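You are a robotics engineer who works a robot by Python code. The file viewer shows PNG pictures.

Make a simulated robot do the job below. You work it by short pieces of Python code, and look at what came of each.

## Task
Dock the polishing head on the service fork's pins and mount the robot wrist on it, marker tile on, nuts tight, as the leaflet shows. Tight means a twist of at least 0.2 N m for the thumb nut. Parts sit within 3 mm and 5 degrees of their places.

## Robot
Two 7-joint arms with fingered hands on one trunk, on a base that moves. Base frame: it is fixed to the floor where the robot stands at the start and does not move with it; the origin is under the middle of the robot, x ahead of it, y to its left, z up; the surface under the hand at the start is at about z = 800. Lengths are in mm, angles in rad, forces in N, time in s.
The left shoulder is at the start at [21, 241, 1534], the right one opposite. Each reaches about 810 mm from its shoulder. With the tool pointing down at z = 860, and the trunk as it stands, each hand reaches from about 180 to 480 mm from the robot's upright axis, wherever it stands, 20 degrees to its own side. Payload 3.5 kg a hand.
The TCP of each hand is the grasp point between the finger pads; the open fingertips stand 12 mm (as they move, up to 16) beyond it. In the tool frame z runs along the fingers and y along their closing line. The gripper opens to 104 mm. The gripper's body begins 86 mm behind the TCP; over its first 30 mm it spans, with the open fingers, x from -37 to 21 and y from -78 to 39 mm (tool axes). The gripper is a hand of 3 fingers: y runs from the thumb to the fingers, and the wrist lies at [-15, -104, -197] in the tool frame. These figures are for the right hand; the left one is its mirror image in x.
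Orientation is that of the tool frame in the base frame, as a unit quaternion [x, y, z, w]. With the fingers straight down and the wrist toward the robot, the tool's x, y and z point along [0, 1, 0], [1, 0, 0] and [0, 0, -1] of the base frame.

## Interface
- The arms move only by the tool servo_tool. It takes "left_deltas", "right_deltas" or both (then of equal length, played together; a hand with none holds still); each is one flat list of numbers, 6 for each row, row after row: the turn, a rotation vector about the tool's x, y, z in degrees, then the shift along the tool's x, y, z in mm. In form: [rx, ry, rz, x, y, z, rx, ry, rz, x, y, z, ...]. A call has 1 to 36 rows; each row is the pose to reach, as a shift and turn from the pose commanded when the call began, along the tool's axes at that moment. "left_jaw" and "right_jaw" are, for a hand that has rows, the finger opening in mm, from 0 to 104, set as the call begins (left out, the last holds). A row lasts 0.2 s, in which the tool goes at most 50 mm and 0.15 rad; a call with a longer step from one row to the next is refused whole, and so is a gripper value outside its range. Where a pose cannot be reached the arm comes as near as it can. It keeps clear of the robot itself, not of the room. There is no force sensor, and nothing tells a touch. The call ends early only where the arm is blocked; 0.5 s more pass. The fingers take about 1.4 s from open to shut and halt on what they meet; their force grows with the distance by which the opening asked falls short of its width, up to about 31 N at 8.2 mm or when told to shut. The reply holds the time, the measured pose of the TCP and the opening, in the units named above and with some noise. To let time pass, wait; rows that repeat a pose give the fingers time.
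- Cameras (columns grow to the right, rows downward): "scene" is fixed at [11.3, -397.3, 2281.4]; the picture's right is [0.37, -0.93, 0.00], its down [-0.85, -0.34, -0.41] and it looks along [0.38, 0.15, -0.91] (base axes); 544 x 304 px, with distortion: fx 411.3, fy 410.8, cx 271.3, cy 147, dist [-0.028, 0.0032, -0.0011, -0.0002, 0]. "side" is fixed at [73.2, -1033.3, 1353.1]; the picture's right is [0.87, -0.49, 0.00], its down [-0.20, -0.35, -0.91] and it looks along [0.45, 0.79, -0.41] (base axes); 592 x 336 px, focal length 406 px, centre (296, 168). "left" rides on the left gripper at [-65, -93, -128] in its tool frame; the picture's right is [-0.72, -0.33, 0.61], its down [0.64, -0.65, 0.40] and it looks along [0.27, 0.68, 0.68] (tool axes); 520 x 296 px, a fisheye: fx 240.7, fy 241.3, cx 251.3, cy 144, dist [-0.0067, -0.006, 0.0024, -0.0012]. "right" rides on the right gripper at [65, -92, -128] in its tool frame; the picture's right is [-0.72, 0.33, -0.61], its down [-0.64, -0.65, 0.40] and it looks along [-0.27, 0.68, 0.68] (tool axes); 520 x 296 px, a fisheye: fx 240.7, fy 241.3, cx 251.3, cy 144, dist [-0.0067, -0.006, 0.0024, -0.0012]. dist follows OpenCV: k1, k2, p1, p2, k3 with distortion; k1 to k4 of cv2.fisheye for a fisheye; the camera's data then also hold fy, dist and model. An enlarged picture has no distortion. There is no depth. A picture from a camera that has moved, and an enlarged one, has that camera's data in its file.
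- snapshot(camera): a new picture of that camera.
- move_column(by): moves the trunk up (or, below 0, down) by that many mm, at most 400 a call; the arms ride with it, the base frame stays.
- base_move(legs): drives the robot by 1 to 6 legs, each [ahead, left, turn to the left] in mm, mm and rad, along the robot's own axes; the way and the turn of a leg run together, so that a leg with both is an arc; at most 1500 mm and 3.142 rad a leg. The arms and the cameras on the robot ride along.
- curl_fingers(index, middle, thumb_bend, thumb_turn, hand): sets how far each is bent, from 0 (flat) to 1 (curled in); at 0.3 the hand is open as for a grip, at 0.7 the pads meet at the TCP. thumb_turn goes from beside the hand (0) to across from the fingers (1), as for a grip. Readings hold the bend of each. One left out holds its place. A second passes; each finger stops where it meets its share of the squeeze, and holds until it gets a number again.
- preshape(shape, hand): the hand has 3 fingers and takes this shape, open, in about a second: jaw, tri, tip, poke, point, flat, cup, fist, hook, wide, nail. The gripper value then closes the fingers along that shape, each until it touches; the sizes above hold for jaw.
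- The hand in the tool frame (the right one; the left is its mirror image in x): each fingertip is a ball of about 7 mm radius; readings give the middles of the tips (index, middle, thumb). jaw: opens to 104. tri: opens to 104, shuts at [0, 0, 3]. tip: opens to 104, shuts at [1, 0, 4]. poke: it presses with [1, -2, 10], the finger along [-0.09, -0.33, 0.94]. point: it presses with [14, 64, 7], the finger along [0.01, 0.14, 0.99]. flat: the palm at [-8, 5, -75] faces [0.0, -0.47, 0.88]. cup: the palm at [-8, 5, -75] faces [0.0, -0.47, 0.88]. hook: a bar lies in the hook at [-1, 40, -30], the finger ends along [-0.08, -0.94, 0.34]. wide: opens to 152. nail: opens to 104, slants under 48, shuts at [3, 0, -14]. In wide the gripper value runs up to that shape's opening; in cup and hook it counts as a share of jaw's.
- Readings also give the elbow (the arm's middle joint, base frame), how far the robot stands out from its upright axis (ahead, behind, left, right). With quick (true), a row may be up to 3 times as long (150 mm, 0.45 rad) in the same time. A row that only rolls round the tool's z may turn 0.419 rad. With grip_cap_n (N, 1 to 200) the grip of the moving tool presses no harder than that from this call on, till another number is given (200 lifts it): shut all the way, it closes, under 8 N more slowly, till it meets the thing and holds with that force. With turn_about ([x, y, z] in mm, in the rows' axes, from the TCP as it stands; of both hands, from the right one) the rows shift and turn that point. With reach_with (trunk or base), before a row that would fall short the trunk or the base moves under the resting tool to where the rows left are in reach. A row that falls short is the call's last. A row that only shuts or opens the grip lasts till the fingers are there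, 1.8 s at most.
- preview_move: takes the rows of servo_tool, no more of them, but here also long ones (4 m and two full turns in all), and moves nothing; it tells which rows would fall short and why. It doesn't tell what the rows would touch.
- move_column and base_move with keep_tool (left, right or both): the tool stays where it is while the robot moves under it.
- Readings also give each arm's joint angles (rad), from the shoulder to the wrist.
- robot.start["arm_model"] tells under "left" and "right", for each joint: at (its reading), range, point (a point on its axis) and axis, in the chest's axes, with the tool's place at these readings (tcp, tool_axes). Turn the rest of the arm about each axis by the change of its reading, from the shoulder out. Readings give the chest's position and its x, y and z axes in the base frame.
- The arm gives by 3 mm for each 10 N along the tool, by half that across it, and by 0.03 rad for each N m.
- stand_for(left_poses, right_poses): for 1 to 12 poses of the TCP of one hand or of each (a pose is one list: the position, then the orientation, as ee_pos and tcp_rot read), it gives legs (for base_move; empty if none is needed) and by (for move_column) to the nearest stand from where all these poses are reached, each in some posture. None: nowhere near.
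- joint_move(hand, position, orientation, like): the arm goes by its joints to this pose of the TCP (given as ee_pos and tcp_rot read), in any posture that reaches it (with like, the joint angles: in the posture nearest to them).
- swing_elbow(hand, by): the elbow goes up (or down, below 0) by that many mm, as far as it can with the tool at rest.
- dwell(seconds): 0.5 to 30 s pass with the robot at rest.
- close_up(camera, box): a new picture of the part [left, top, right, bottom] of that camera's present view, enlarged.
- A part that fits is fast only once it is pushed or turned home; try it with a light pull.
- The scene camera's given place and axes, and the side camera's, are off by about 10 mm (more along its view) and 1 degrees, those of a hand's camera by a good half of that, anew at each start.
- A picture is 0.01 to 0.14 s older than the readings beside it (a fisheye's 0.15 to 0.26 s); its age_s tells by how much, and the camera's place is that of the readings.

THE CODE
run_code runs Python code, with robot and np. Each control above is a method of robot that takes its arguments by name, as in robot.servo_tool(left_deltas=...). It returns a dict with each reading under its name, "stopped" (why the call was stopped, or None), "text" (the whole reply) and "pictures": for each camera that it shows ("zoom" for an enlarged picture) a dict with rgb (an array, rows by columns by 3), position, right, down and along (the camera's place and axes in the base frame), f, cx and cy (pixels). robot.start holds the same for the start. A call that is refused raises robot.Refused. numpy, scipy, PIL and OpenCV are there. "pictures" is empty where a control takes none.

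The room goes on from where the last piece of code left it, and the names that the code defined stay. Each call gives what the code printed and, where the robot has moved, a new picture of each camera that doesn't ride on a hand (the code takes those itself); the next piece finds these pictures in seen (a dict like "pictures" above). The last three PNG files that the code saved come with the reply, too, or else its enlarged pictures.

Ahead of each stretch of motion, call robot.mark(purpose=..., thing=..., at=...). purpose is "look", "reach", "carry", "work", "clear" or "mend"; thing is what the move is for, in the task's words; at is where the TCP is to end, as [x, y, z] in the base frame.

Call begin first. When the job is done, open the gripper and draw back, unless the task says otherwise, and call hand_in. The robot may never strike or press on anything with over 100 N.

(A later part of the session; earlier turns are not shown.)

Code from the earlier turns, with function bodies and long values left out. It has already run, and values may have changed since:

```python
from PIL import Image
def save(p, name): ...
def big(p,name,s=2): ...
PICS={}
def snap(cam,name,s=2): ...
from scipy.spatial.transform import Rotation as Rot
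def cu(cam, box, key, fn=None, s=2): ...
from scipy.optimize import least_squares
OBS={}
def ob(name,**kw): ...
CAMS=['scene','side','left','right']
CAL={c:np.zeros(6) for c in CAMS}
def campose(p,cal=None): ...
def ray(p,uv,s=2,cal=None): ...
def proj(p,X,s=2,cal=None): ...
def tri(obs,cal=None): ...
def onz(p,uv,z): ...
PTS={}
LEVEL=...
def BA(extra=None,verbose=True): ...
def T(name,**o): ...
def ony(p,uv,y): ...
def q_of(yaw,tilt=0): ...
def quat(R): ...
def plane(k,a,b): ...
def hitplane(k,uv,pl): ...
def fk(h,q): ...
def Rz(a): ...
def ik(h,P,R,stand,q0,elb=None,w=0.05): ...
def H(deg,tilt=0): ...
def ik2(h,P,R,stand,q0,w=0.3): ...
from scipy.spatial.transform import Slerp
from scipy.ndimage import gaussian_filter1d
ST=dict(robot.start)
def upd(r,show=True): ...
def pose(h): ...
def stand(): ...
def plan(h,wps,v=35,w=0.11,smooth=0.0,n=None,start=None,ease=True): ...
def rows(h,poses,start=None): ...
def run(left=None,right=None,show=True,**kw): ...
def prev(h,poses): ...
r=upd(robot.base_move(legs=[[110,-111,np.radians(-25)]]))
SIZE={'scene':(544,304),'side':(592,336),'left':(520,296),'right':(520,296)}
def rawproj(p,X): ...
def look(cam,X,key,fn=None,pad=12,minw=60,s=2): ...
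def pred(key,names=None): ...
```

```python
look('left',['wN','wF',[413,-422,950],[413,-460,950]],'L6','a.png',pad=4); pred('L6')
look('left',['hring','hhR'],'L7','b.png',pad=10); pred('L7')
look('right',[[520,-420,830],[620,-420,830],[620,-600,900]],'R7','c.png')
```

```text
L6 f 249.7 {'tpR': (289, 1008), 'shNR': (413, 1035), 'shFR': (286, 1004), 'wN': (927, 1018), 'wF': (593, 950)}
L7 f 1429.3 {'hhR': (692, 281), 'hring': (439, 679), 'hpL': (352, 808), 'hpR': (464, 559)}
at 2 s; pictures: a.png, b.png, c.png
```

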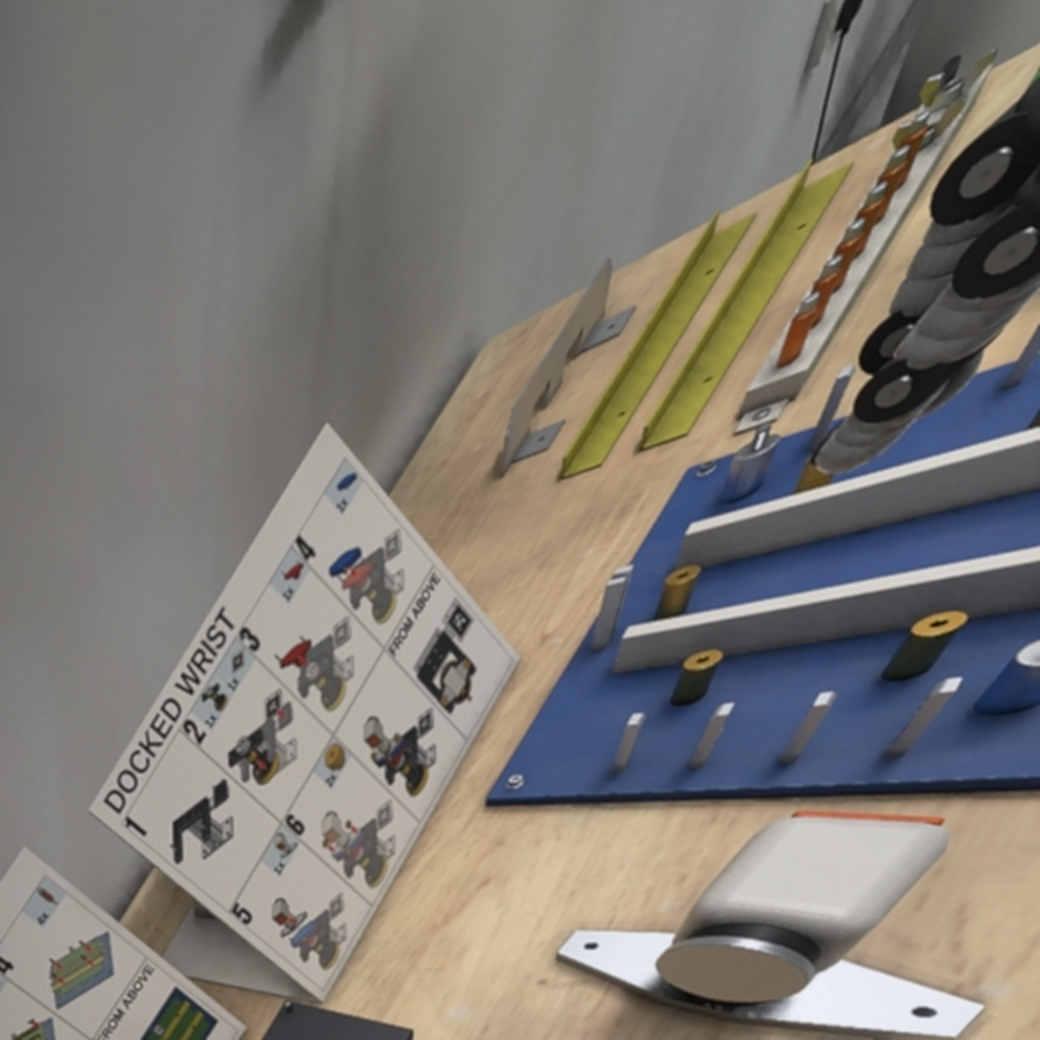

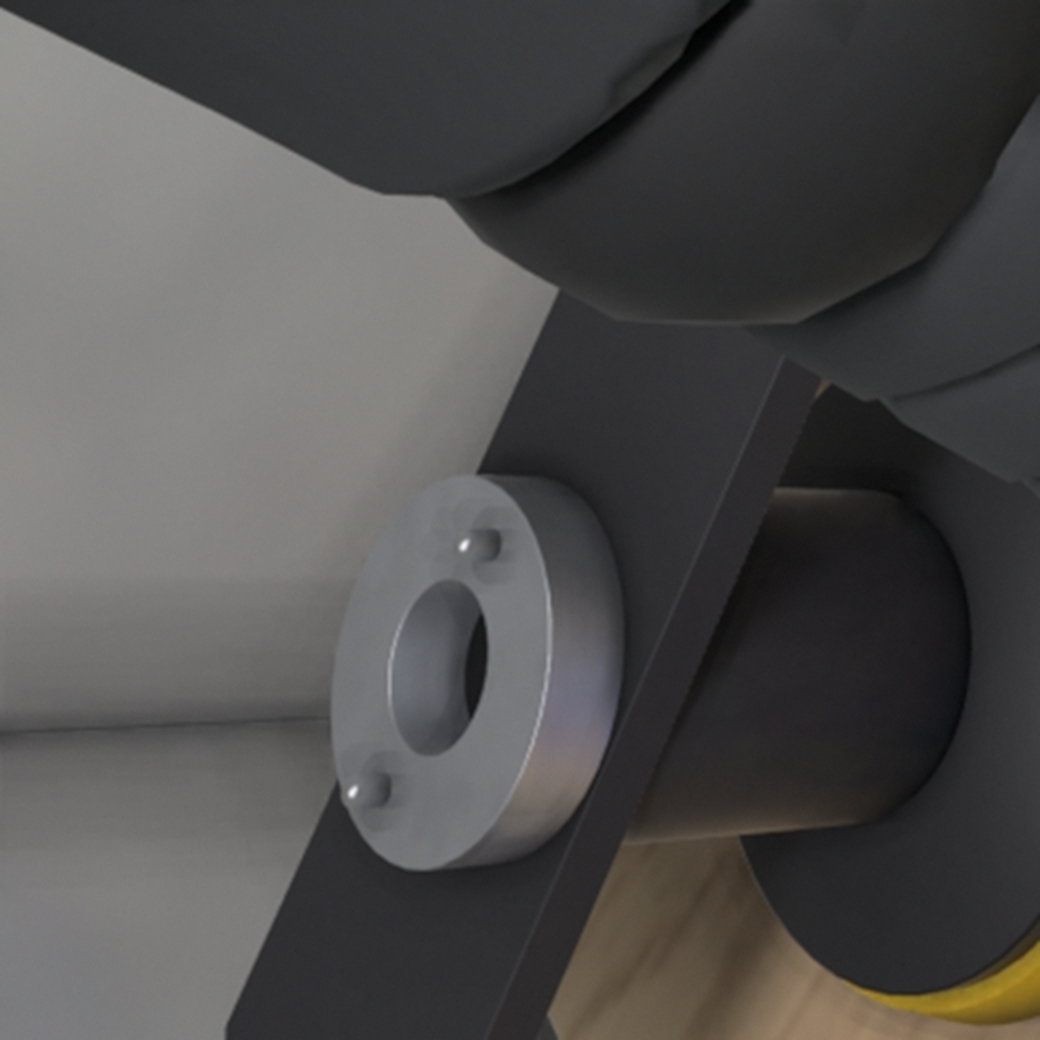

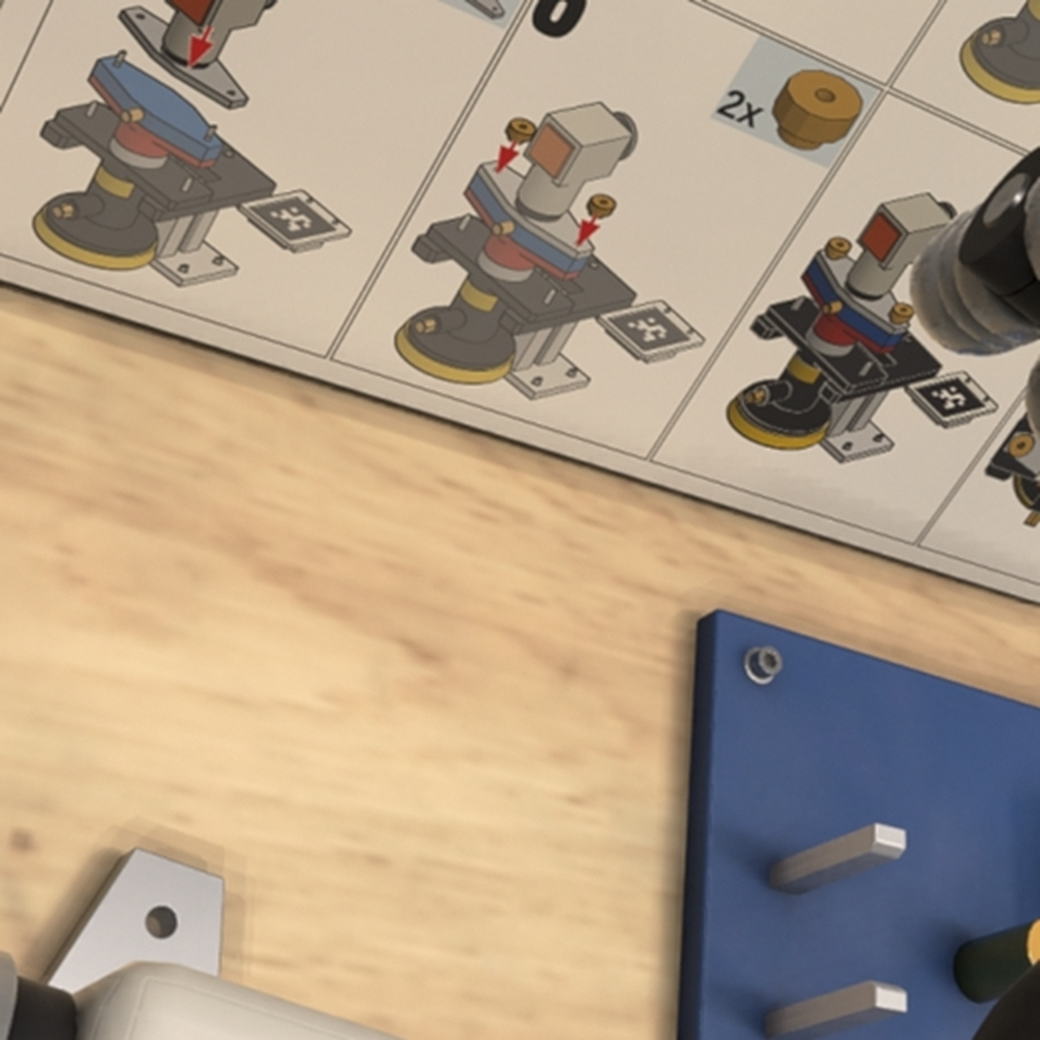

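```python
def obs(key,**kw):
    for n,uv in kw.items(): OBS.setdefault(n,{})[key]=uv
obs('L5',rRt=(76,876),fpLt=(408,830),fpRt=(662,403),fiL=(224,603),fiR=(379,347),s1=(167,451),s2=(219,366),s3=(234,495),s4=(290,404),tpL=(291,131),tpR=(345,44),shNL=(482,222),shNR=(560,87))
obs('R5',fpRt=(352,774),fpRb=(394,824),fiR=(485,586),s1=(167,323),s2=(395,409),s3=(70,388),s4=(322,475),tpL=(865,528),tpR=(1001,583),shNL=(744,693),shNR=(952,754),shFR=(1021,594))
obs('R6',wN=(253,864),wF=(487,138),knot2=(345,55))
obs('L6',wN=(924,1012),wF=(591,946),skinTR=(24,847))
obs('L7',hring=(438,667),hpL=(349,795),hpR=(461,546))
GRP={}
def gkey(p): return (p['cam'],)+tuple(np.round(p['position'],1)) if p['cam'] in('left','right') else None
def campose(p,cal=None,grp=None):
    cal=CAL if cal is None else cal; grp=GRP if grp is None else grp
    if '_R' not in p:
        R=np.array([p['right'],p['down'],p['along']]).T
        u,_,vt=np.linalg.svd(R); p['_R']=u@vt
    R=p['_R']; d=cal[p['cam']]+grp.get(gkey(p),0)
    return np.array(p['position'])+R@d[3:], R@Rot.from_rotvec(d[:3]).as_matrix()
SG=(np.radians(0.1),0.5)
def BA(verbose=True,show=None):
    names=[n for n in OBS if len(OBS[n])>=2]; ni={n:i for i,n in enumerate(names)}
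    keys=sorted({k for n in names for k in OBS[n]}); ki={k:i for i,k in enumerate(keys)}
    gs=sorted({gkey(PICS[k]) for k in keys}-{None}); 
    for k in keys: campose(PICS[k])
    R0=np.array([PICS[k]['_R'] for k in keys]); O0=np.array([PICS[k]['position'] for k in keys],float)
    ci=np.array([CAMS.index(PICS[k]['cam']) for k in keys]); gi=np.array([gs.index(gkey(PICS[k])) if gkey(PICS[k]) else len(gs) for k in keys])
    K=np.array([[PICS[k]['f'],PICS[k]['cx'],PICS[k]['cy']] for k in keys])
    I=np.array([(ni[n],ki[k]) for n in names for k in OBS[n]]); UV=np.array([OBS[n][k] for n in names for k in OBS[n]],float)
    x0=np.concatenate([CAL[c] for c in CAMS]+[GRP.get(g,np.zeros(6)) for g in gs]+[tri(OBS[n]) for n in names]); a=24+6*len(gs)
    sc=np.array([[np.radians(1)]*3+[10]*3]*2+[[np.radians(.55)]*3+[5.5]*3]*2)/1.7
    sg=np.array([SG[0]]*3+[SG[1]]*3)
    lv=np.array([(ni[p],ni[q]) for p,q in LEVEL if p in ni and q in ni])
    def res(x):
        cal=x[:24].reshape(4,6); g=np.vstack([x[24:a].reshape(-1,6),np.zeros(6)]); P=x[a:].reshape(-1,3)
        d=cal[ci]+g[gi]; O=O0+np.einsum('kij,kj->ki',R0,d[:,3:]); R=R0@Rot.from_rotvec(d[:,:3]).as_matrix()
        c=np.einsum('ni,nij->nj',P[I[:,0]]-O[I[:,1]],R[I[:,1]]); k=K[I[:,1]]
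        e=(c[:,:2]/c[:,2:]*k[:,:1]+k[:,1:]+.5)*2-.5-UV
        sig=np.hypot(1.3,0.12*2*k[:,:1]/c[:,2:])
        return np.concatenate([(e/sig).ravel(),(cal/sc).ravel(),(g[:-1]/sg).ravel(),(P[lv[:,0],2]-P[lv[:,1],2])/0.2])
    s=least_squares(res,x0,loss='soft_l1',f_scale=2,x_scale=np.concatenate([[.01]*3+[5]*3]*(4+len(gs))+[[5]*3]*len(names)),max_nfev=30)
    for i,c in enumerate(CAMS): CAL[c]=s.x[6*i:6*i+6]
    for i,g in enumerate(gs): GRP[g]=s.x[24+6*i:30+6*i]
    for i,n in enumerate(names): PTS[n]=s.x[a+3*i:a+3*i+3]
    cov=np.linalg.inv(s.jac.T@s.jac); sd=np.sqrt(np.diag(cov))
    if verbose:
        for i,c in enumerate(CAMS): print(c,np.degrees(CAL[c][:3]),CAL[c][3:],'sd',np.degrees(sd[6*i:6*i+3]),sd[6*i+3:6*i+6])
        for g in gs: print(g[0],np.array(g[1:]),np.degrees(GRP[g][:3]),GRP[g][3:])
    for i,n in enumerate(names):
        e={k:round(float(np.linalg.norm(proj(k,PTS[n])-uv)),1) for k,uv in OBS[n].items()}
        if (show and n in show) or max(e.values())>5: print(n,PTS[n],'sd',sd[a+3*i:a+3*i+3],{k:v for k,v in e.items() if v>3})
BA(show=['hhL','hhR','hring','fpLt','fpRt','fpLb','fpRb','tpL','tpR','wN','wF','knot','knot2','bL','bR','mhL','mhR'])
```

```text
scene [ 1.19  1.05 -0.22] [-4.87  7.8  -9.64] sd [0.13 0.11 0.15] [2.61 3.26 3.99]
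side [ 0.51 -0.27 -0.08] [-4.89  0.96 -6.85] sd [0.09 0.15 0.12] [2.99 2.95 3.15]
left [-0.06  0.18 -0.43] [3.61 2.98 4.43] sd [0.14 0.14 0.14] [2.33 2.1  2.7 ]
right [ 0.05 -0.24  0.38] [ 1.11 -1.54 -4.44] sd [0.15 0.13 0.14] [2.04 2.02 2.48]
left [ 315.3  196.8 1340. ] [ 0.02 -0.09 -0.05] [ 0.22 -0.12  0.05]
left [ 452.4  -86.5 1339.5] [-0.02  0.12  0.01] [-0.14  0.18  0.03]
right [ 308.3  -15.9 1271.4] [-0.02  0.03  0.02] [ 0.24 -0.01 -0.2 ]
right [ 354.8 -276.  1271.8] [ 0.03 -0.05  0.01] [-0.21 -0.03  0.11]
hhL [783.51 306.29 934.96] sd [4.07 3.43 3.25] {}
hhR [809.27 166.04 934.94] sd [4.02 3.18 3.24] {}
hring [796.33 236.08 951.92] sd [4.03 3.29 3.21] {}
bL [640.   226.65 845.95] sd [3.62 3.04 3.51] {}
bR [636.31  91.54 845.96] sd [3.46 2.74 3.51] {}
mhL [409.24 167.17 833.61] sd [2.79 2.49 3.38] {}
mhR [407.94 123.4  833.5 ] sd [2.74 2.38 3.37] {}
fpLt [463.79 -24.51 987.6 ] sd [2.67 2.18 2.96] {}
fpLb [463.76 -24.54 957.49] sd [2.68 2.18 3.01] {'L2': 3.6}
fpRt [ 459.79 -166.72  987.55] sd [2.58 2.06 2.94] {'L5': 3.7}
fpRb [ 460.2  -166.98  957.6 ] sd [2.6  2.07 3.01] {}
tpL [ 595.6  -221.57  963.08] sd [3.03 2.36 3.03] {}
tpR [ 594.2  -265.44  963.53] sd [3.02 2.37 3.03] {}
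wN [ 343.52 -413.27  817.73] sd [2.38 2.06 3.35] {}
wF [ 476.99 -435.65  817.71] sd [2.78 2.35 3.35] {}
knot [385.44 290.7  807.76] sd [2.92 2.78 3.5 ] {}
knot2 [ 492.42 -405.07  808.04] sd [2.82 2.34 3.4 ] {}
at 2 s; pictures: none, as the robot has not moved
```

```python
pl=plan('left',[((690,205,1205),H(10.4))],v=40)
pr=plan('right',[((225,-560,1150),H(-25))],n=len(pl))
prev('left',pl); prev('right',pr)
robot.mark(purpose='reach',thing='polishing head',at=[796,236,935])
run(left=pl,right=pr,left_jaw=90)
r=upd(robot.move_column(by=-180)); print(r['text'])
snap('left','a.png')
```

```text
every row is in reach
left fingertips at the last pose, as now bent (base frame): [[749.0, 210.0, 1202.0], [747.0, 227.0, 1201.0], [633.0, 195.0, 1203.0]]
every row is in reach
right fingertips at the last pose, as now bent (base frame): [[279.0, -578.0, 1147.0], [273.0, -594.0, 1146.0], [171.0, -534.0, 1148.0]]
t 4.5 stopped None
left [ 691.3  205.6 1205.5] hd 10.14 z [  -0.1   -0.7 -100. ] w 89.5 q [ 0.11  0.6   0.45  1.72  0.36 -1.43  0.27] elb [ 328.  221. 1298.]
right [ 223.8 -559.7 1150.2] hd -24.91 z [   0.    0. -100.] w 103.9 q [-0.04  1.41 -0.7   2.33  0.23 -0.9   1.3 ] elb [-106. -631. 1469.]
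t 7.2 stopped None
left [ 690.1  206.5 1026. ] hd 10.14 z [   0.    -0.6 -100. ] w 89.5 q [ 0.1   0.59  0.49  1.76  0.38 -1.44  0.27] elb [ 328.  215. 1114.]
right [ 223.1 -559.3  970.9] hd -25.07 z [  -0.2   -0.1 -100. ] w 103.9 q [-0.18  1.42 -0.55  2.36  0.19 -0.9   1.32] elb [-101. -636. 1293.]
time_s: 7.2
left_ee_pos: [690.1, 206.5, 1026.0]
left_tcp_rot: [0.642, 0.767, -0.002, 0.002]
left_gripper_width: 89.5
left_shape: jaw
left_bend: [0.35, 0.36, 0.36, 0.98]
left_fingertips: [[-6.2, 51.8, 4.1], [10.9, 51.9, 3.5], [0.3, -53.5, 3.6]]
left_joint angles: [0.101, 0.592, 0.489, 1.763, 0.377, -1.436, 0.267]
left_elbow: [328.0, 215.2, 1113.5]
right_ee_pos: [223.1, -559.3, 970.9]
right_tcp_rot: [0.844, 0.537, -0.001, 0.0]
right_gripper_width: 103.9
right_shape: jaw
right_bend: [0.3, 0.3, 0.3, 0.97]
right_fingertips: [[6.3, 58.2, 2.6], [-11.3, 59.2, 4.5], [-1.0, -58.9, 2.6]]
right_joint angles: [-0.182, 1.422, -0.548, 2.363, 0.192, -0.901, 1.321]
right_elbow: [-101.2, -635.8, 1292.6]
trunk travel left (down, up): [-448.0, 306.0]
robot x, y, heading: [83.3, -130.2, -0.439]
stands out: [468.0, 240.0, 621.0, 606.0]
chest position: [94.6, -135.9, 1355.6]
chest axes: [[0.9052, -0.4233, -0.0389], [0.4236, 0.9058, 0.0], [0.0352, -0.0165, 0.9992]]
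at 7 s; pictures: scene, side, a.png
```

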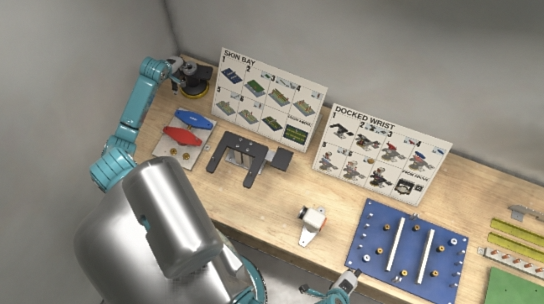

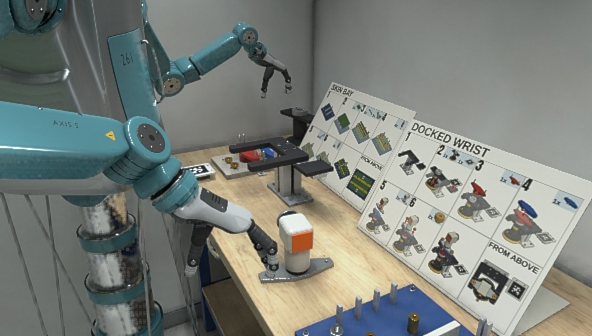

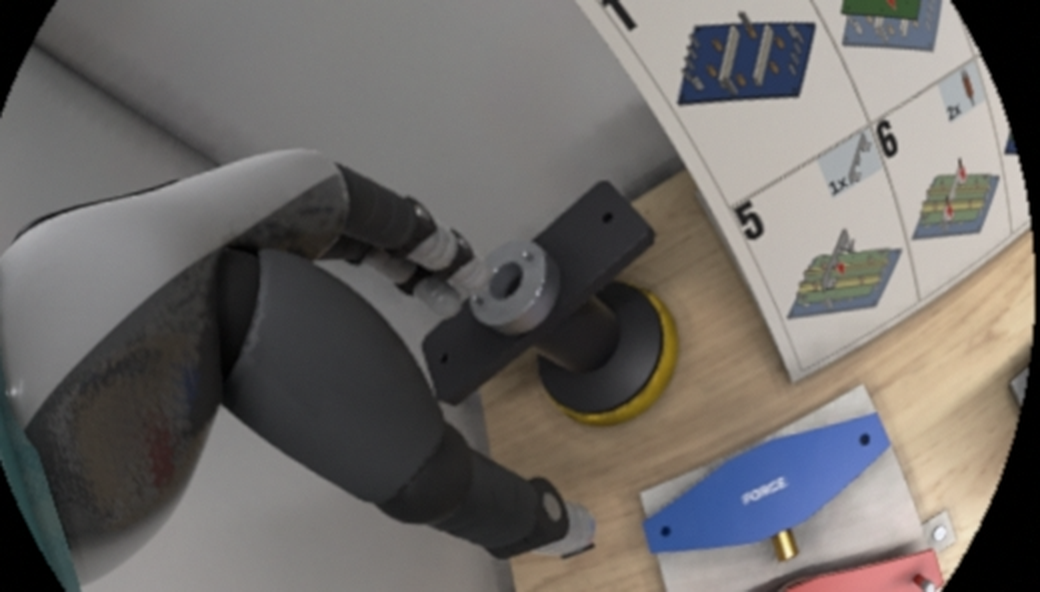

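```python
look('left',['hhL','hhR','hring'],'L8','a.png',pad=16); pred('L8')
look('left',['bL','bR','tFR','tFL'],'L9','b.png',pad=10); pred('L9')
def tips(h):
    P,R=pose(h); return [P+R@np.array(t) for t in ST[h+'_fingertips']]
from PIL import ImageDraw
def overlay(key,fn,pts=(),balls=(),s=2,lines=()):
    p=PICS[key]; im=Image.fromarray(np.asarray(p['rgb']).astype(np.uint8)); im=im.resize((im.width*s,im.height*s),Image.LANCZOS); d=ImageDraw.Draw(im)
    for X in pts:
        X=PTS[X] if isinstance(X,str) else X
        u,v=proj(key,X,s); d.line([u-6,v,u+6,v],fill=(0,255,0)); d.line([u,v-6,u,v+6],fill=(0,255,0))
    o,R=campose(p)
    for X,r in balls:
        n=(X-o)/np.linalg.norm(X-o); a=np.cross(n,[0.3,0.2,1]); a/=np.linalg.norm(a); b=np.cross(n,a)
        t=np.linspace(0,2*np.pi,50); uv=proj(key,X+r*(np.outer(np.cos(t),a)+np.outer(np.sin(t),b)),s); d.line([tuple(x) for x in uv],fill=(255,0,255))
    for L in lines: d.line([tuple(x) for x in proj(key,np.array(L),s)],fill=(0,255,255))
    im.save(fn)
look('side',tips('left')+[PTS['hring']],'D7',pad=10); overlay('D7','c.png',balls=[(t,7) for t in tips('left')])
```

```text
L8 f 1057.3 {'hhL': (154, 836), 'hhR': (889, 204), 'hring': (428, 490), 'hpL': (287, 568), 'hpR': (513, 368)}
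L9 f 546.9 {'bL': (151, 615), 'bR': (811, 436), 'tFR': (770, 259), 'tFL': (69, 491)}
at 7 s; pictures: a.png, b.png, c.png
```

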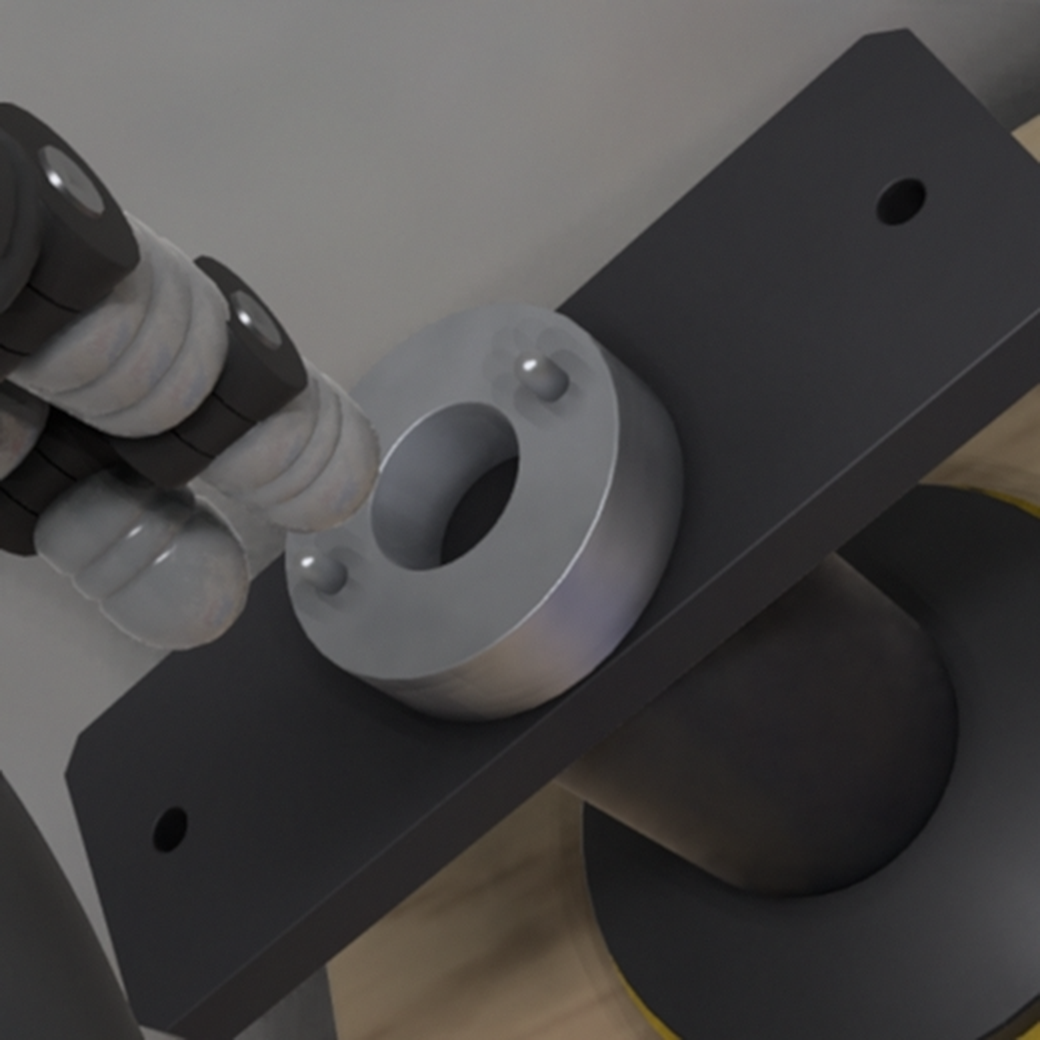

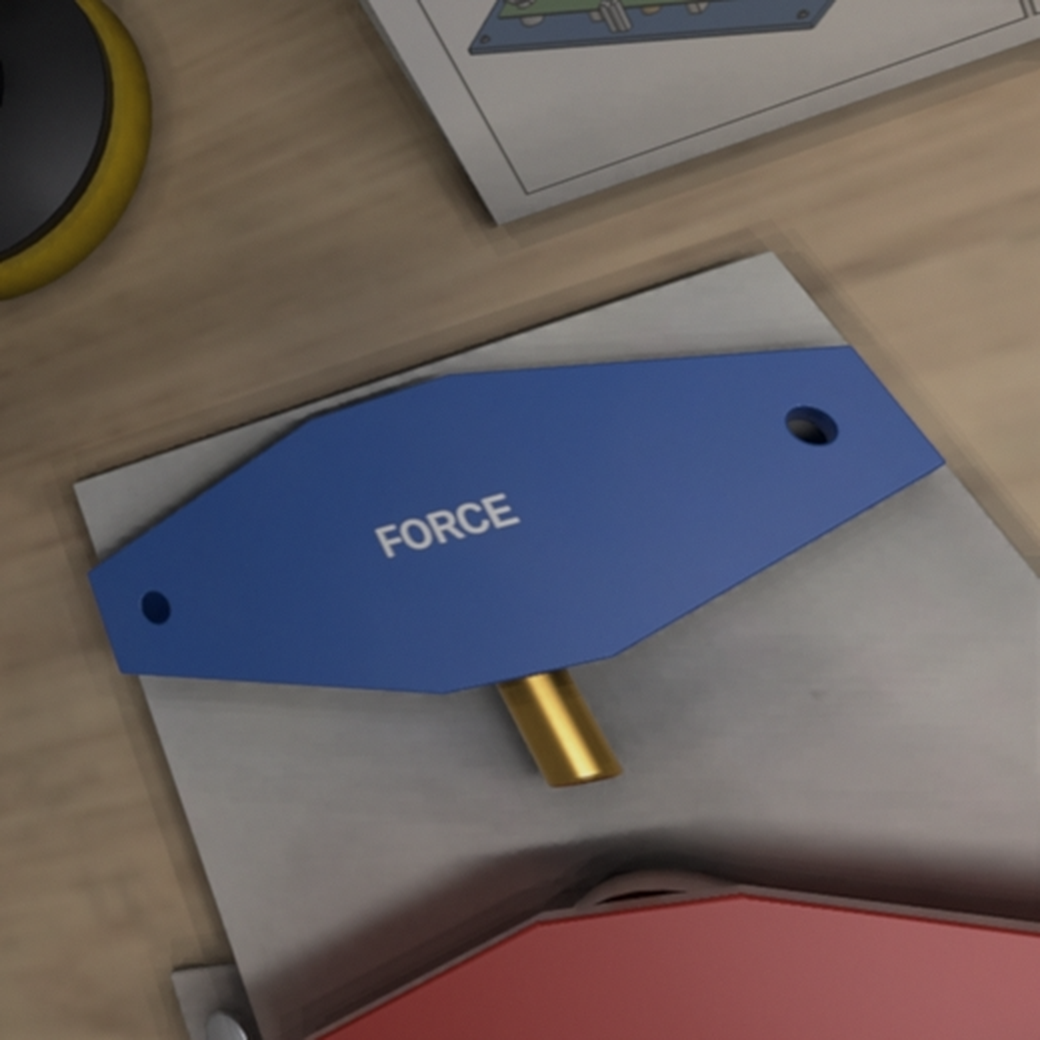

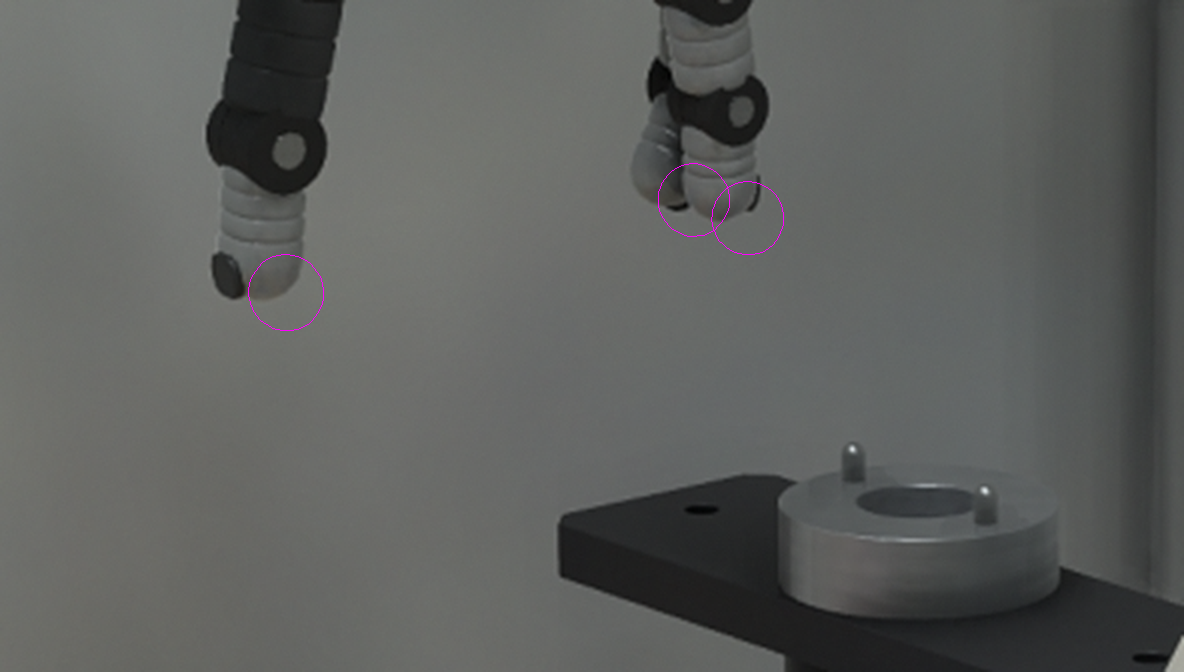

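```python
obs('L8',hhL=(170,829),hhR=(902,202),hring=(445,486),hpL=(308,564),hpR=(531,365))
obs('L9',bL=(156,607),bR=(811,426),tFR=(773,251),tFL=(74,484))
obs('D7',hhL=(702,509),hring=(919,501),hpL=(853,446),hpR=(986,488))
KNOWN={}
tl=tips('left'); tr=tips('right')
KNOWN.update(k_li=tl[0],k_lm=tl[1],k_lt=tl[2])
obs('D7',k_lt=(262,261),k_li=(720,184),k_lm=(667,172))
obs('L8',k_li=(316,468),k_lm=(181,582))
import inspect
SG=(np.radians(0.12),0.5)
def BA(verbose=True,show=None):
    names=[n for n in OBS if len(OBS[n])>=2 or n in KNOWN]; ni={n:i for i,n in enumerate(names)}
    keys=sorted({k for n in names for k in OBS[n]}); ki={k:i for i,k in enumerate(keys)}
    gs=sorted({gkey(PICS[k]) for k in keys}-{None}); 
    for k in keys: campose(PICS[k])
    R0=np.array([PICS[k]['_R'] for k in keys]); O0=np.array([PICS[k]['position'] for k in keys],float)
    ci=np.array([CAMS.index(PICS[k]['cam']) for k in keys]); gi=np.array([gs.index(gkey(PICS[k])) if gkey(PICS[k]) else len(gs) for k in keys])
    K=np.array([[PICS[k]['f'],PICS[k]['cx'],PICS[k]['cy']] for k in keys])
    I=np.array([(ni[n],ki[k]) for n in names for k in OBS[n]]); UV=np.array([OBS[n][k] for n in names for k in OBS[n]],float)
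    x0=np.concatenate([CAL[c] for c in CAMS]+[GRP.get(g,np.zeros(6)) for g in gs]+[KNOWN[n] if n in KNOWN else tri(OBS[n]) for n in names]); a=24+6*len(gs)
    sc=np.array([[np.radians(1)]*3+[10]*3]*2+[[np.radians(.55)]*3+[5.5]*3]*2)/1.2
    sg=np.array([SG[0]]*3+[SG[1]]*3)
    lv=np.array([(ni[p],ni[q]) for p,q in LEVEL if p in ni and q in ni])
    kn=[n for n in KNOWN if n in ni]; kI=[ni[n] for n in kn]; kP=np.array([KNOWN[n] for n in kn])
    isk=np.array([1. if names[i] in KNOWN else 0. for i in I[:,0]])[:,None]
    def res(x):
        cal=x[:24].reshape(4,6); g=np.vstack([x[24:a].reshape(-1,6),np.zeros(6)]); P=x[a:].reshape(-1,3)
        d=cal[ci]+g[gi]; O=O0+np.einsum('kij,kj->ki',R0,d[:,3:]); R=R0@Rot.from_rotvec(d[:,:3]).as_matrix()
        c=np.einsum('ni,nij->nj',P[I[:,0]]-O[I[:,1]],R[I[:,1]]); k=K[I[:,1]]
        e=(c[:,:2]/c[:,2:]*k[:,:1]+k[:,1:]+.5)*2-.5-UV
        sig=np.hypot(1.3,(0.12+.4*isk)*2*k[:,:1]/c[:,2:])
        return np.concatenate([(e/sig).ravel(),(cal/sc).ravel(),(g[:-1]/sg).ravel(),(P[lv[:,0],2]-P[lv[:,1],2])/0.2,((P[kI]-kP)/0.8).ravel()])
    s=least_squares(res,x0,loss='soft_l1',f_scale=2,x_scale=np.concatenate([[.01]*3+[5]*3]*(4+len(gs))+[[5]*3]*len(names)),max_nfev=30)
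    for i,c in enumerate(CAMS): CAL[c]=s.x[6*i:6*i+6]
    for i,g in enumerate(gs): GRP[g]=s.x[24+6*i:30+6*i]
    for i,n in enumerate(names): PTS[n]=s.x[a+3*i:a+3*i+3]
    cov=np.linalg.inv(s.jac.T@s.jac); sd=np.sqrt(np.diag(cov))
    if verbose:
        for i,c in enumerate(CAMS): print(c,np.degrees(CAL[c][:3]),CAL[c][3:],'sd',np.degrees(sd[6*i:6*i+3]),sd[6*i+3:6*i+6])
        for g in gs: print(g[0],np.array(g[1:]),np.degrees(GRP[g][:3]),GRP[g][3:])
        print({n:(PTS[n]-KNOWN[n]).round(1).tolist() for n in kn})
    for i,n in enumerate(names):
        e={k:round(float(np.linalg.norm(proj(k,PTS[n])-uv)),1) for k,uv in OBS[n].items()}
        if (show and n in show) or max(e.values())>5: print(n,PTS[n],'sd',sd[a+3*i:a+3*i+3],{k:v for k,v in e.items() if v>3})
MAIN=['hhL','hhR','hring','fpLt','fpRt','fpLb','fpRb','tpL','tpR','wN','wF','knot','knot2','bL','bR','mhL','mhR']
BA(show=MAIN)
look('side',tr,'D8',pad=10); overlay('D8','a.png',balls=[(t,7) for t in tr])
look('left',tl,'L10',pad=20); overlay('L10','b.png',balls=[(t,7) for t in tl])
look('scene',tl,'S9',pad=15); overlay('S9','c.png',balls=[(t,7) for t in tl])
```

```text
scene [ 1.14  1.11 -0.17] [ -4.12   5.65 -13.47] sd [0.11 0.1  0.1 ] [2.6  2.97 2.48]
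side [ 0.45 -0.21 -0.02] [ -1.26   6.19 -11.03] sd [0.08 0.09 0.1 ] [2.26 2.01 2.25]
left [-0.03  0.25 -0.39] [ 2.67  3.5  10.72] sd [0.12 0.14 0.11] [0.87 0.79 0.96]
right [-0.03 -0.22  0.39] [-1.21 -2.64  0.8 ] sd [0.14 0.12 0.12] [1.1  1.04 0.97]
left [ 315.3  196.8 1340. ] [-0.04 -0.09 -0.03] [0.28 0.15 0.06]
left [ 452.4  -86.5 1339.5] [-0.04  0.16 -0.  ] [0.04 0.22 0.15]
left [ 612.1  126.6 1155.6] [ 0.09 -0.04  0.01] [-0.29 -0.35 -0.12]
right [ 308.3  -15.9 1271.4] [-0.02  0.    0.03] [ 0.05 -0.05 -0.14]
right [ 354.8 -276.  1271.8] [ 0.02 -0.02 -0.01] [-0.06  0.02  0.15]
{'k_li': [-0.3, -0.1, 0.4], 'k_lm': [-0.0, 0.0, -0.2], 'k_lt': [0.2, -0.1, 0.1]}
hhL [791.12 309.64 926.83] sd [0.81 0.97 0.73] {}
hhR [816.95 168.13 926.8 ] sd [0.83 0.88 0.73] {}
hring [803.89 238.75 943.88] sd [0.79 0.91 0.72] {}
bL [646.31 229.52 837.07] sd [0.87 0.9  0.95] {}
bR [642.48  93.08 837.08] sd [0.9  0.86 0.96] {}
mhL [413.39 169.59 825.02] sd [0.84 0.95 1.04] {}
mhR [412.03 125.44 824.94] sd [0.84 0.92 1.03] {}
fpLt [468.32 -23.67 980.39] sd [0.79 0.83 0.86] {}
fpLb [468.26 -23.73 950.04] sd [0.81 0.83 0.86] {'L2': 3.7}
fpRt [ 464.11 -167.03  980.43] sd [0.92 0.87 0.93] {'L5': 3.7}
fpRb [ 464.5  -167.3   950.18] sd [0.94 0.88 0.89] {}
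tpL [ 601.01 -222.52  955.61] sd [1.03 0.92 0.93] {}
tpR [ 599.55 -266.76  956.09] sd [1.08 0.97 0.96] {}
wN [ 346.35 -415.69  809.44] sd [1.37 1.23 1.22] {}
wF [ 480.93 -438.42  809.41] sd [1.4  1.24 1.21] {}
knot [389.5  294.19 798.9 ] sd [0.85 1.05 1.14] {}
knot2 [ 496.55 -407.61  799.54] sd [1.37 1.2  1.21] {}
at 7 s; pictures: a.png, b.png, c.png
```

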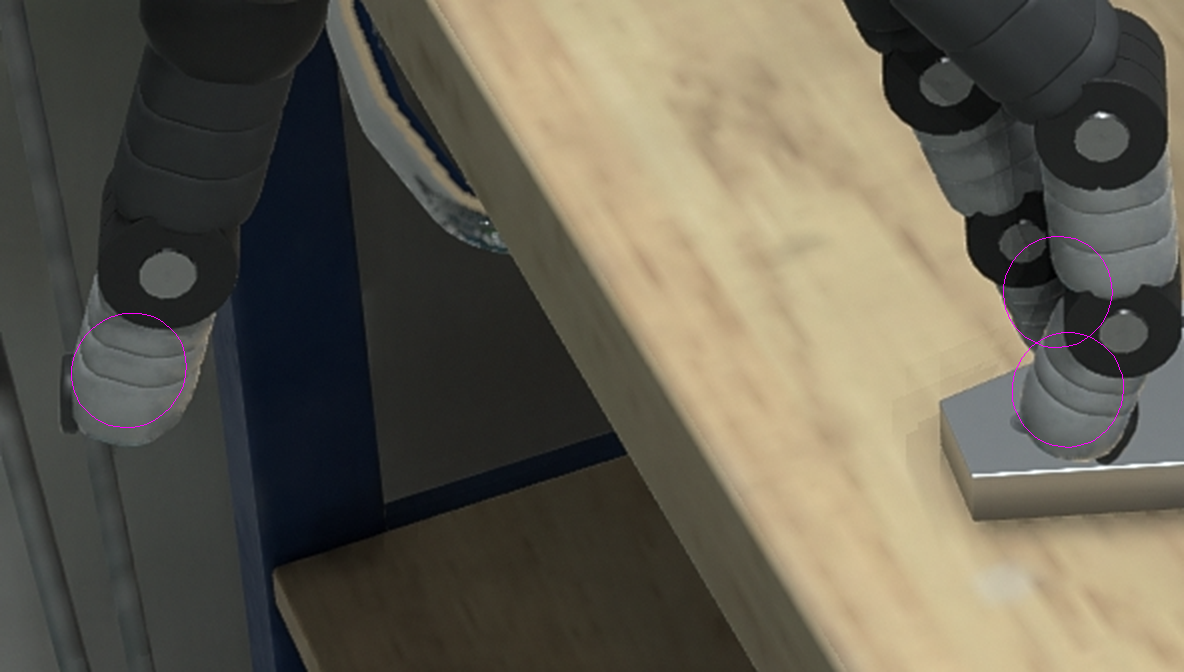

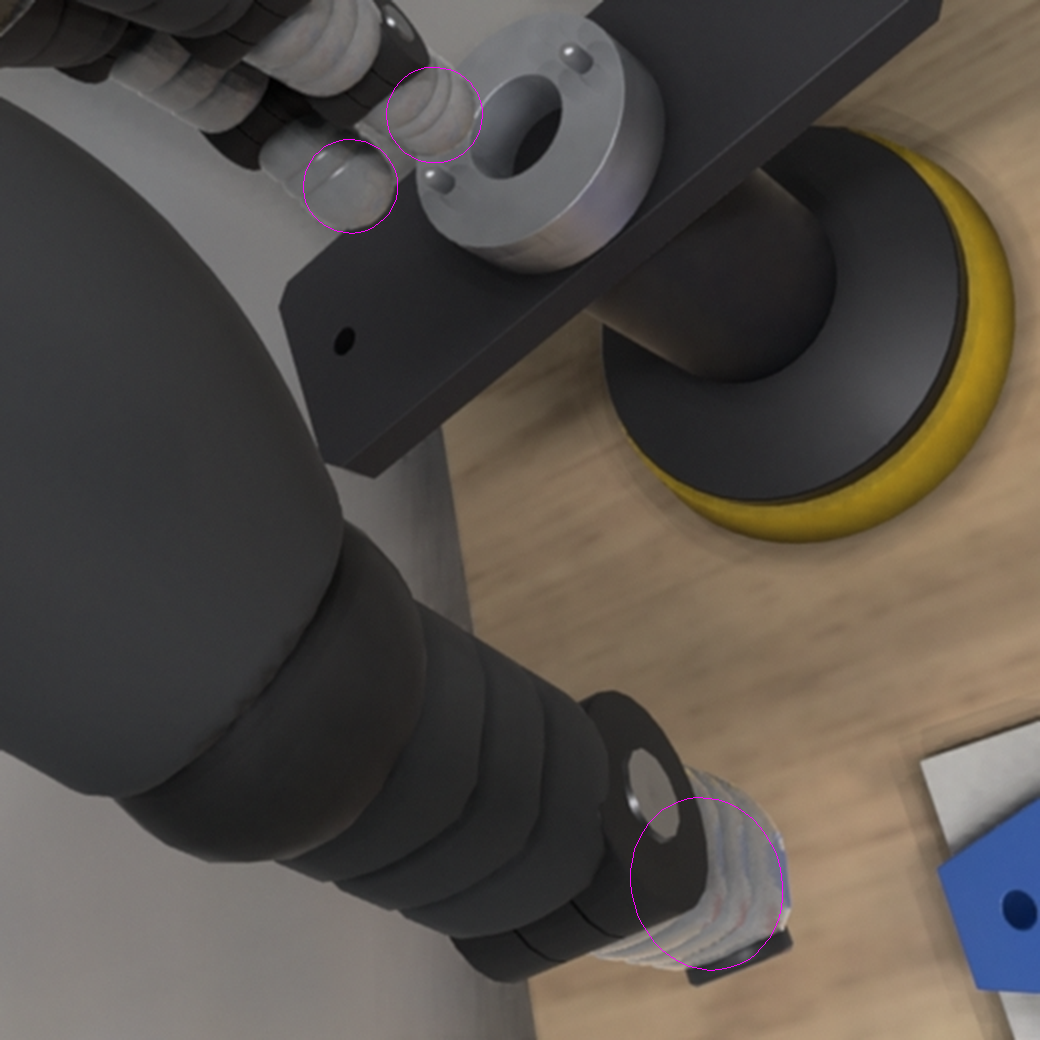

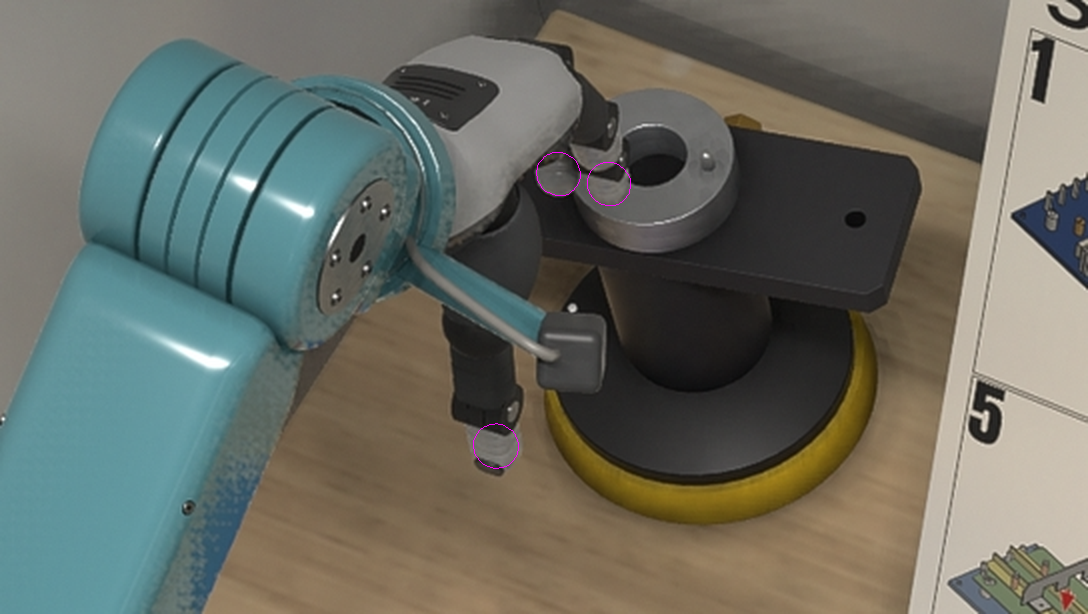

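```python
KNOWN.update(k_rt=tr[2],k_rm=tr[1])
obs('D8',k_rt=(132,387),k_rm=(1076,403)); obs('S9',k_li=(605,183),k_lm=(557,174),k_lt=(494,447))
LEVEL+= [('knot','knot2'),('tpL','tpR'),('rLb','rRb'),('fpLt','fpRt')]
BA(show=MAIN+['rLb','rRb','rLt','rRt','n1','n2','tNL','shNL','shNR','shFR','hpL','hpR','fiL','fiR'])
def zat(k,uv,xy):
    o,d=ray(k,uv); t=((np.array(xy[:2])-o[:2])@d[:2])/(d[:2]@d[:2]); return (o+d*t)
zp=PTS['hhL'][2]
c=onz('D7',(560,524),zp); print('plate corner',c,'bottom',zat('D7',(560,575),c))
c=onz('L10',(372,452),zp); 
for k,uvs in [('S1',[(246,103),(267,97),(753,181),(767,199),(728,318),(706,329),(213,246),(202,231)])]:
    for uv in uvs: print(onz(k,uv,zp))
print('pad',[onz('S1',uv,806).round() for uv in [(361,440),(720,420),(535,577)]])
print('nozzle?',[onz('S1',(575,137),z).round() for z in (850,865,880)])
print('fork',[onz('L5',uv,950).round(1) for uv in [(542,986),(573,991),(611,926),(598,889),(792,544),(836,540),(873,478),(853,449),(66,567),(73,584),(271,228),(292,224)]])
c=onz('D2',(301,306),950); print(c,zat('D2',(301,354),c))
```

```text
scene [ 1.08  1.08 -0.11] [ -3.71   3.94 -11.78] sd [0.1  0.09 0.06] [2.28 2.64 2.15]
side [ 0.42 -0.2   0.06] [-2.12  4.87 -9.58] sd [0.06 0.06 0.07] [1.21 1.21 1.87]
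left [-0.04  0.34 -0.35] [ 2.28  3.21 10.77] sd [0.11 0.12 0.09] [0.74 0.75 0.84]
right [-0.11 -0.25  0.39] [-1.05 -3.28  0.61] sd [0.11 0.12 0.1 ] [1.02 0.78 0.77]
left [ 315.3  196.8 1340. ] [-0.02 -0.12 -0.03] [0.3  0.02 0.21]
left [ 452.4  -86.5 1339.5] [-0.06  0.16 -0.  ] [0.02 0.31 0.19]
left [ 612.1  126.6 1155.6] [ 0.08 -0.    0.01] [-0.3  -0.29 -0.33]
right [ 308.3  -15.9 1271.4] [-0.02  0.02  0.04] [ 0.14 -0.1  -0.09]
right [ 354.8 -276.  1271.8] [ 0.01 -0.04 -0.02] [-0.15  0.07  0.1 ]
{'k_li': [-0.2, 0.1, 0.5], 'k_lm': [-0.0, 0.0, -0.1], 'k_lt': [0.0, 0.1, 0.2], 'k_rt': [-0.2, -0.2, -0.3], 'k_rm': [0.1, -0.2, -0.2]}
hhL [790.8  309.01 927.24] sd [0.7  0.74 0.69] {}
hhR [816.48 167.7  927.21] sd [0.69 0.65 0.7 ] {}
hring [803.51 238.24 944.27] sd [0.68 0.69 0.69] {}
hpL [799.15 258.86 951.47] sd [0.69 0.71 0.7 ] {}
hpR [806.86 217.13 951.39] sd [0.67 0.67 0.69] {'S1': 3.2}
bL [646.03 229.13 837.81] sd [0.75 0.71 0.84] {}
bR [642.06  92.89 837.82] sd [0.7  0.68 0.85] {}
rLt [555.54 231.38 892.55] sd [0.7  0.76 0.79] {}
rRt [551.7   95.02 892.6 ] sd [0.71 0.69 1.09] {'L5': 5.0}
rLb [555.96 232.39 854.83] sd [0.79 0.78 0.76] {}
rRb [551.78  95.02 854.83] sd [0.66 0.7  0.74] {}
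n1 [487.35 172.27 835.33] sd [0.67 0.71 0.7 ] {}
n2 [488.15 117.68 835.35] sd [0.65 0.69 0.69] {}
tNL [451.13 251.01 817.48] sd [0.72 0.75 0.69] {}
mhL [413.36 169.47 826.1 ] sd [0.71 0.77 0.81] {}
mhR [411.97 125.4  826.02] sd [0.68 0.73 0.78] {}
fpLt [468.23 -23.57 981.15] sd [0.52 0.66 0.64] {}
fpLb [468.14 -23.61 950.82] sd [0.53 0.66 0.62] {'L2': 3.6}
fpRt [ 463.92 -166.74  981.16] sd [0.51 0.69 0.64] {'L5': 3.7}
fpRb [ 464.27 -167.    950.96] sd [0.52 0.7  0.63] {}
fiL [539.78 -42.08 950.31] sd [0.52 0.68 0.61] {'L2': 4.2}
fiR [ 536.84 -152.73  950.28] sd [0.53 0.69 0.62] {}
tpL [ 600.43 -222.25  956.44] sd [0.56 0.74 0.66] {}
tpR [ 599.07 -266.43  956.5 ] sd [0.58 0.78 0.66] {}
shNL [ 529.42 -212.62  945.66] sd [0.56 0.74 0.75] {}
shNR [ 528.04 -271.67  946.04] sd [0.56 0.79 0.74] {}
shFR [ 605.68 -273.86  946.2 ] sd [0.68 0.83 0.79] {}
wN [ 345.91 -414.84  810.5 ] sd [0.72 0.96 0.75] {}
wF [ 480.23 -437.6   810.44] sd [0.71 0.98 0.75] {}
knot [389.56 293.77 800.3 ] sd [0.78 0.86 0.73] {}
knot2 [ 495.9  -406.86  800.32] sd [0.71 0.96 0.72] {}
k_li [ 741.96  209.61 1022.4 ] sd [0.59 0.6  0.62] {'L8': 5.7}
plate corner [758.75 313.53 927.24] bottom [758.57 313.62 916.08]
[813.51 329.72 927.24]
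[818.27 324.43 927.24]
[847.71 161.83 927.24]
[842.91 154.59 927.24]
[795.71 146.72 927.24]
[789.19 151.51 927.24]
[758.62 313.5  927.24]
[762.54 319.52 927.24]
pad [array([772., 292., 806.]), array([827., 180., 806.]), array([745., 211., 806.])]
nozzle? [array([889., 259., 850.]), array([880., 252., 865.]), array([871., 245., 880.])]
fork [array([431.6,  -8. , 950. ]), array([426.5, -12.4, 950. ]), array([425.9, -32.7, 950. ]), array([430.9, -38.7, 950. ]), array([ 429.1, -149.3,  950. ]), array([ 422.6, -155.4,  950. ]), array([ 422. , -175.5,  950. ]), array([ 427.4, -181.2,  950. ]), array([594.1, -15.2, 950. ]), array([588.5, -11.6, 950. ]), array([ 590.5, -180.7,  950. ]), array([ 584.2, -185.5,  950. ])]
[ 422.23 -175.1   950.  ] [ 421.55 -174.82  934.39]
at 7 s; pictures: none, as the robot has not moved
```

```python
hd=10.3
pl=plan('left',[((803.8,238.4,995),H(hd)),((803.8,238.4,927.5),H(hd))],v=25,smooth=0.6)
prev('left',pl)
robot.mark(purpose='reach',thing='polishing head',at=[803.8,238.4,927.5])
run(left=pl,left_jaw=80); print(ST['left_fingertips'],ST['chest position'],ST['chest axes'])
look('left',['hhR','hring','hpL']+tips('left'),'L11','a.png',pad=16); pred('L11')
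look('side',tips('left')+[PTS['hring']],'D9','b.png',pad=10)
```

```text
every row is in reach
left fingertips at the last pose, as now bent (base frame): [[856.0, 242.0, 923.0], [853.0, 259.0, 923.0], [752.0, 229.0, 924.0]]
t 9.7 stopped None
left [809.6 239.1 936.6] hd 10.55 z [  3.    1.1 -99.9] w 80.7 q [ 0.58  0.64  0.25  0.8   0.35 -0.86  0.04] elb [ 426.  178. 1164.]
right [ 223.4 -561.   970.2] hd -25.07 z [  -0.2   -0.1 -100. ] w 103.9 q [-0.18  1.42 -0.55  2.36  0.19 -0.9   1.32] elb [-101. -636. 1293.]
[[-6.3, 46.6, 3.7], [9.6, 46.9, 2.9], [-0.2, -47.9, 2.8]] [93.7, -138.4, 1355.1] [[0.9052, -0.4233, -0.0383], [0.4236, 0.9058, 0.0011], [0.0343, -0.0172, 0.9993]]
L11 f 648.4 {'hhL': (1, 803), 'hhR': (867, 129), 'hring': (293, 468), 'hpL': (124, 560), 'hpR': (395, 336)}
at 10 s; pictures: scene, side, a.png, b.png
```

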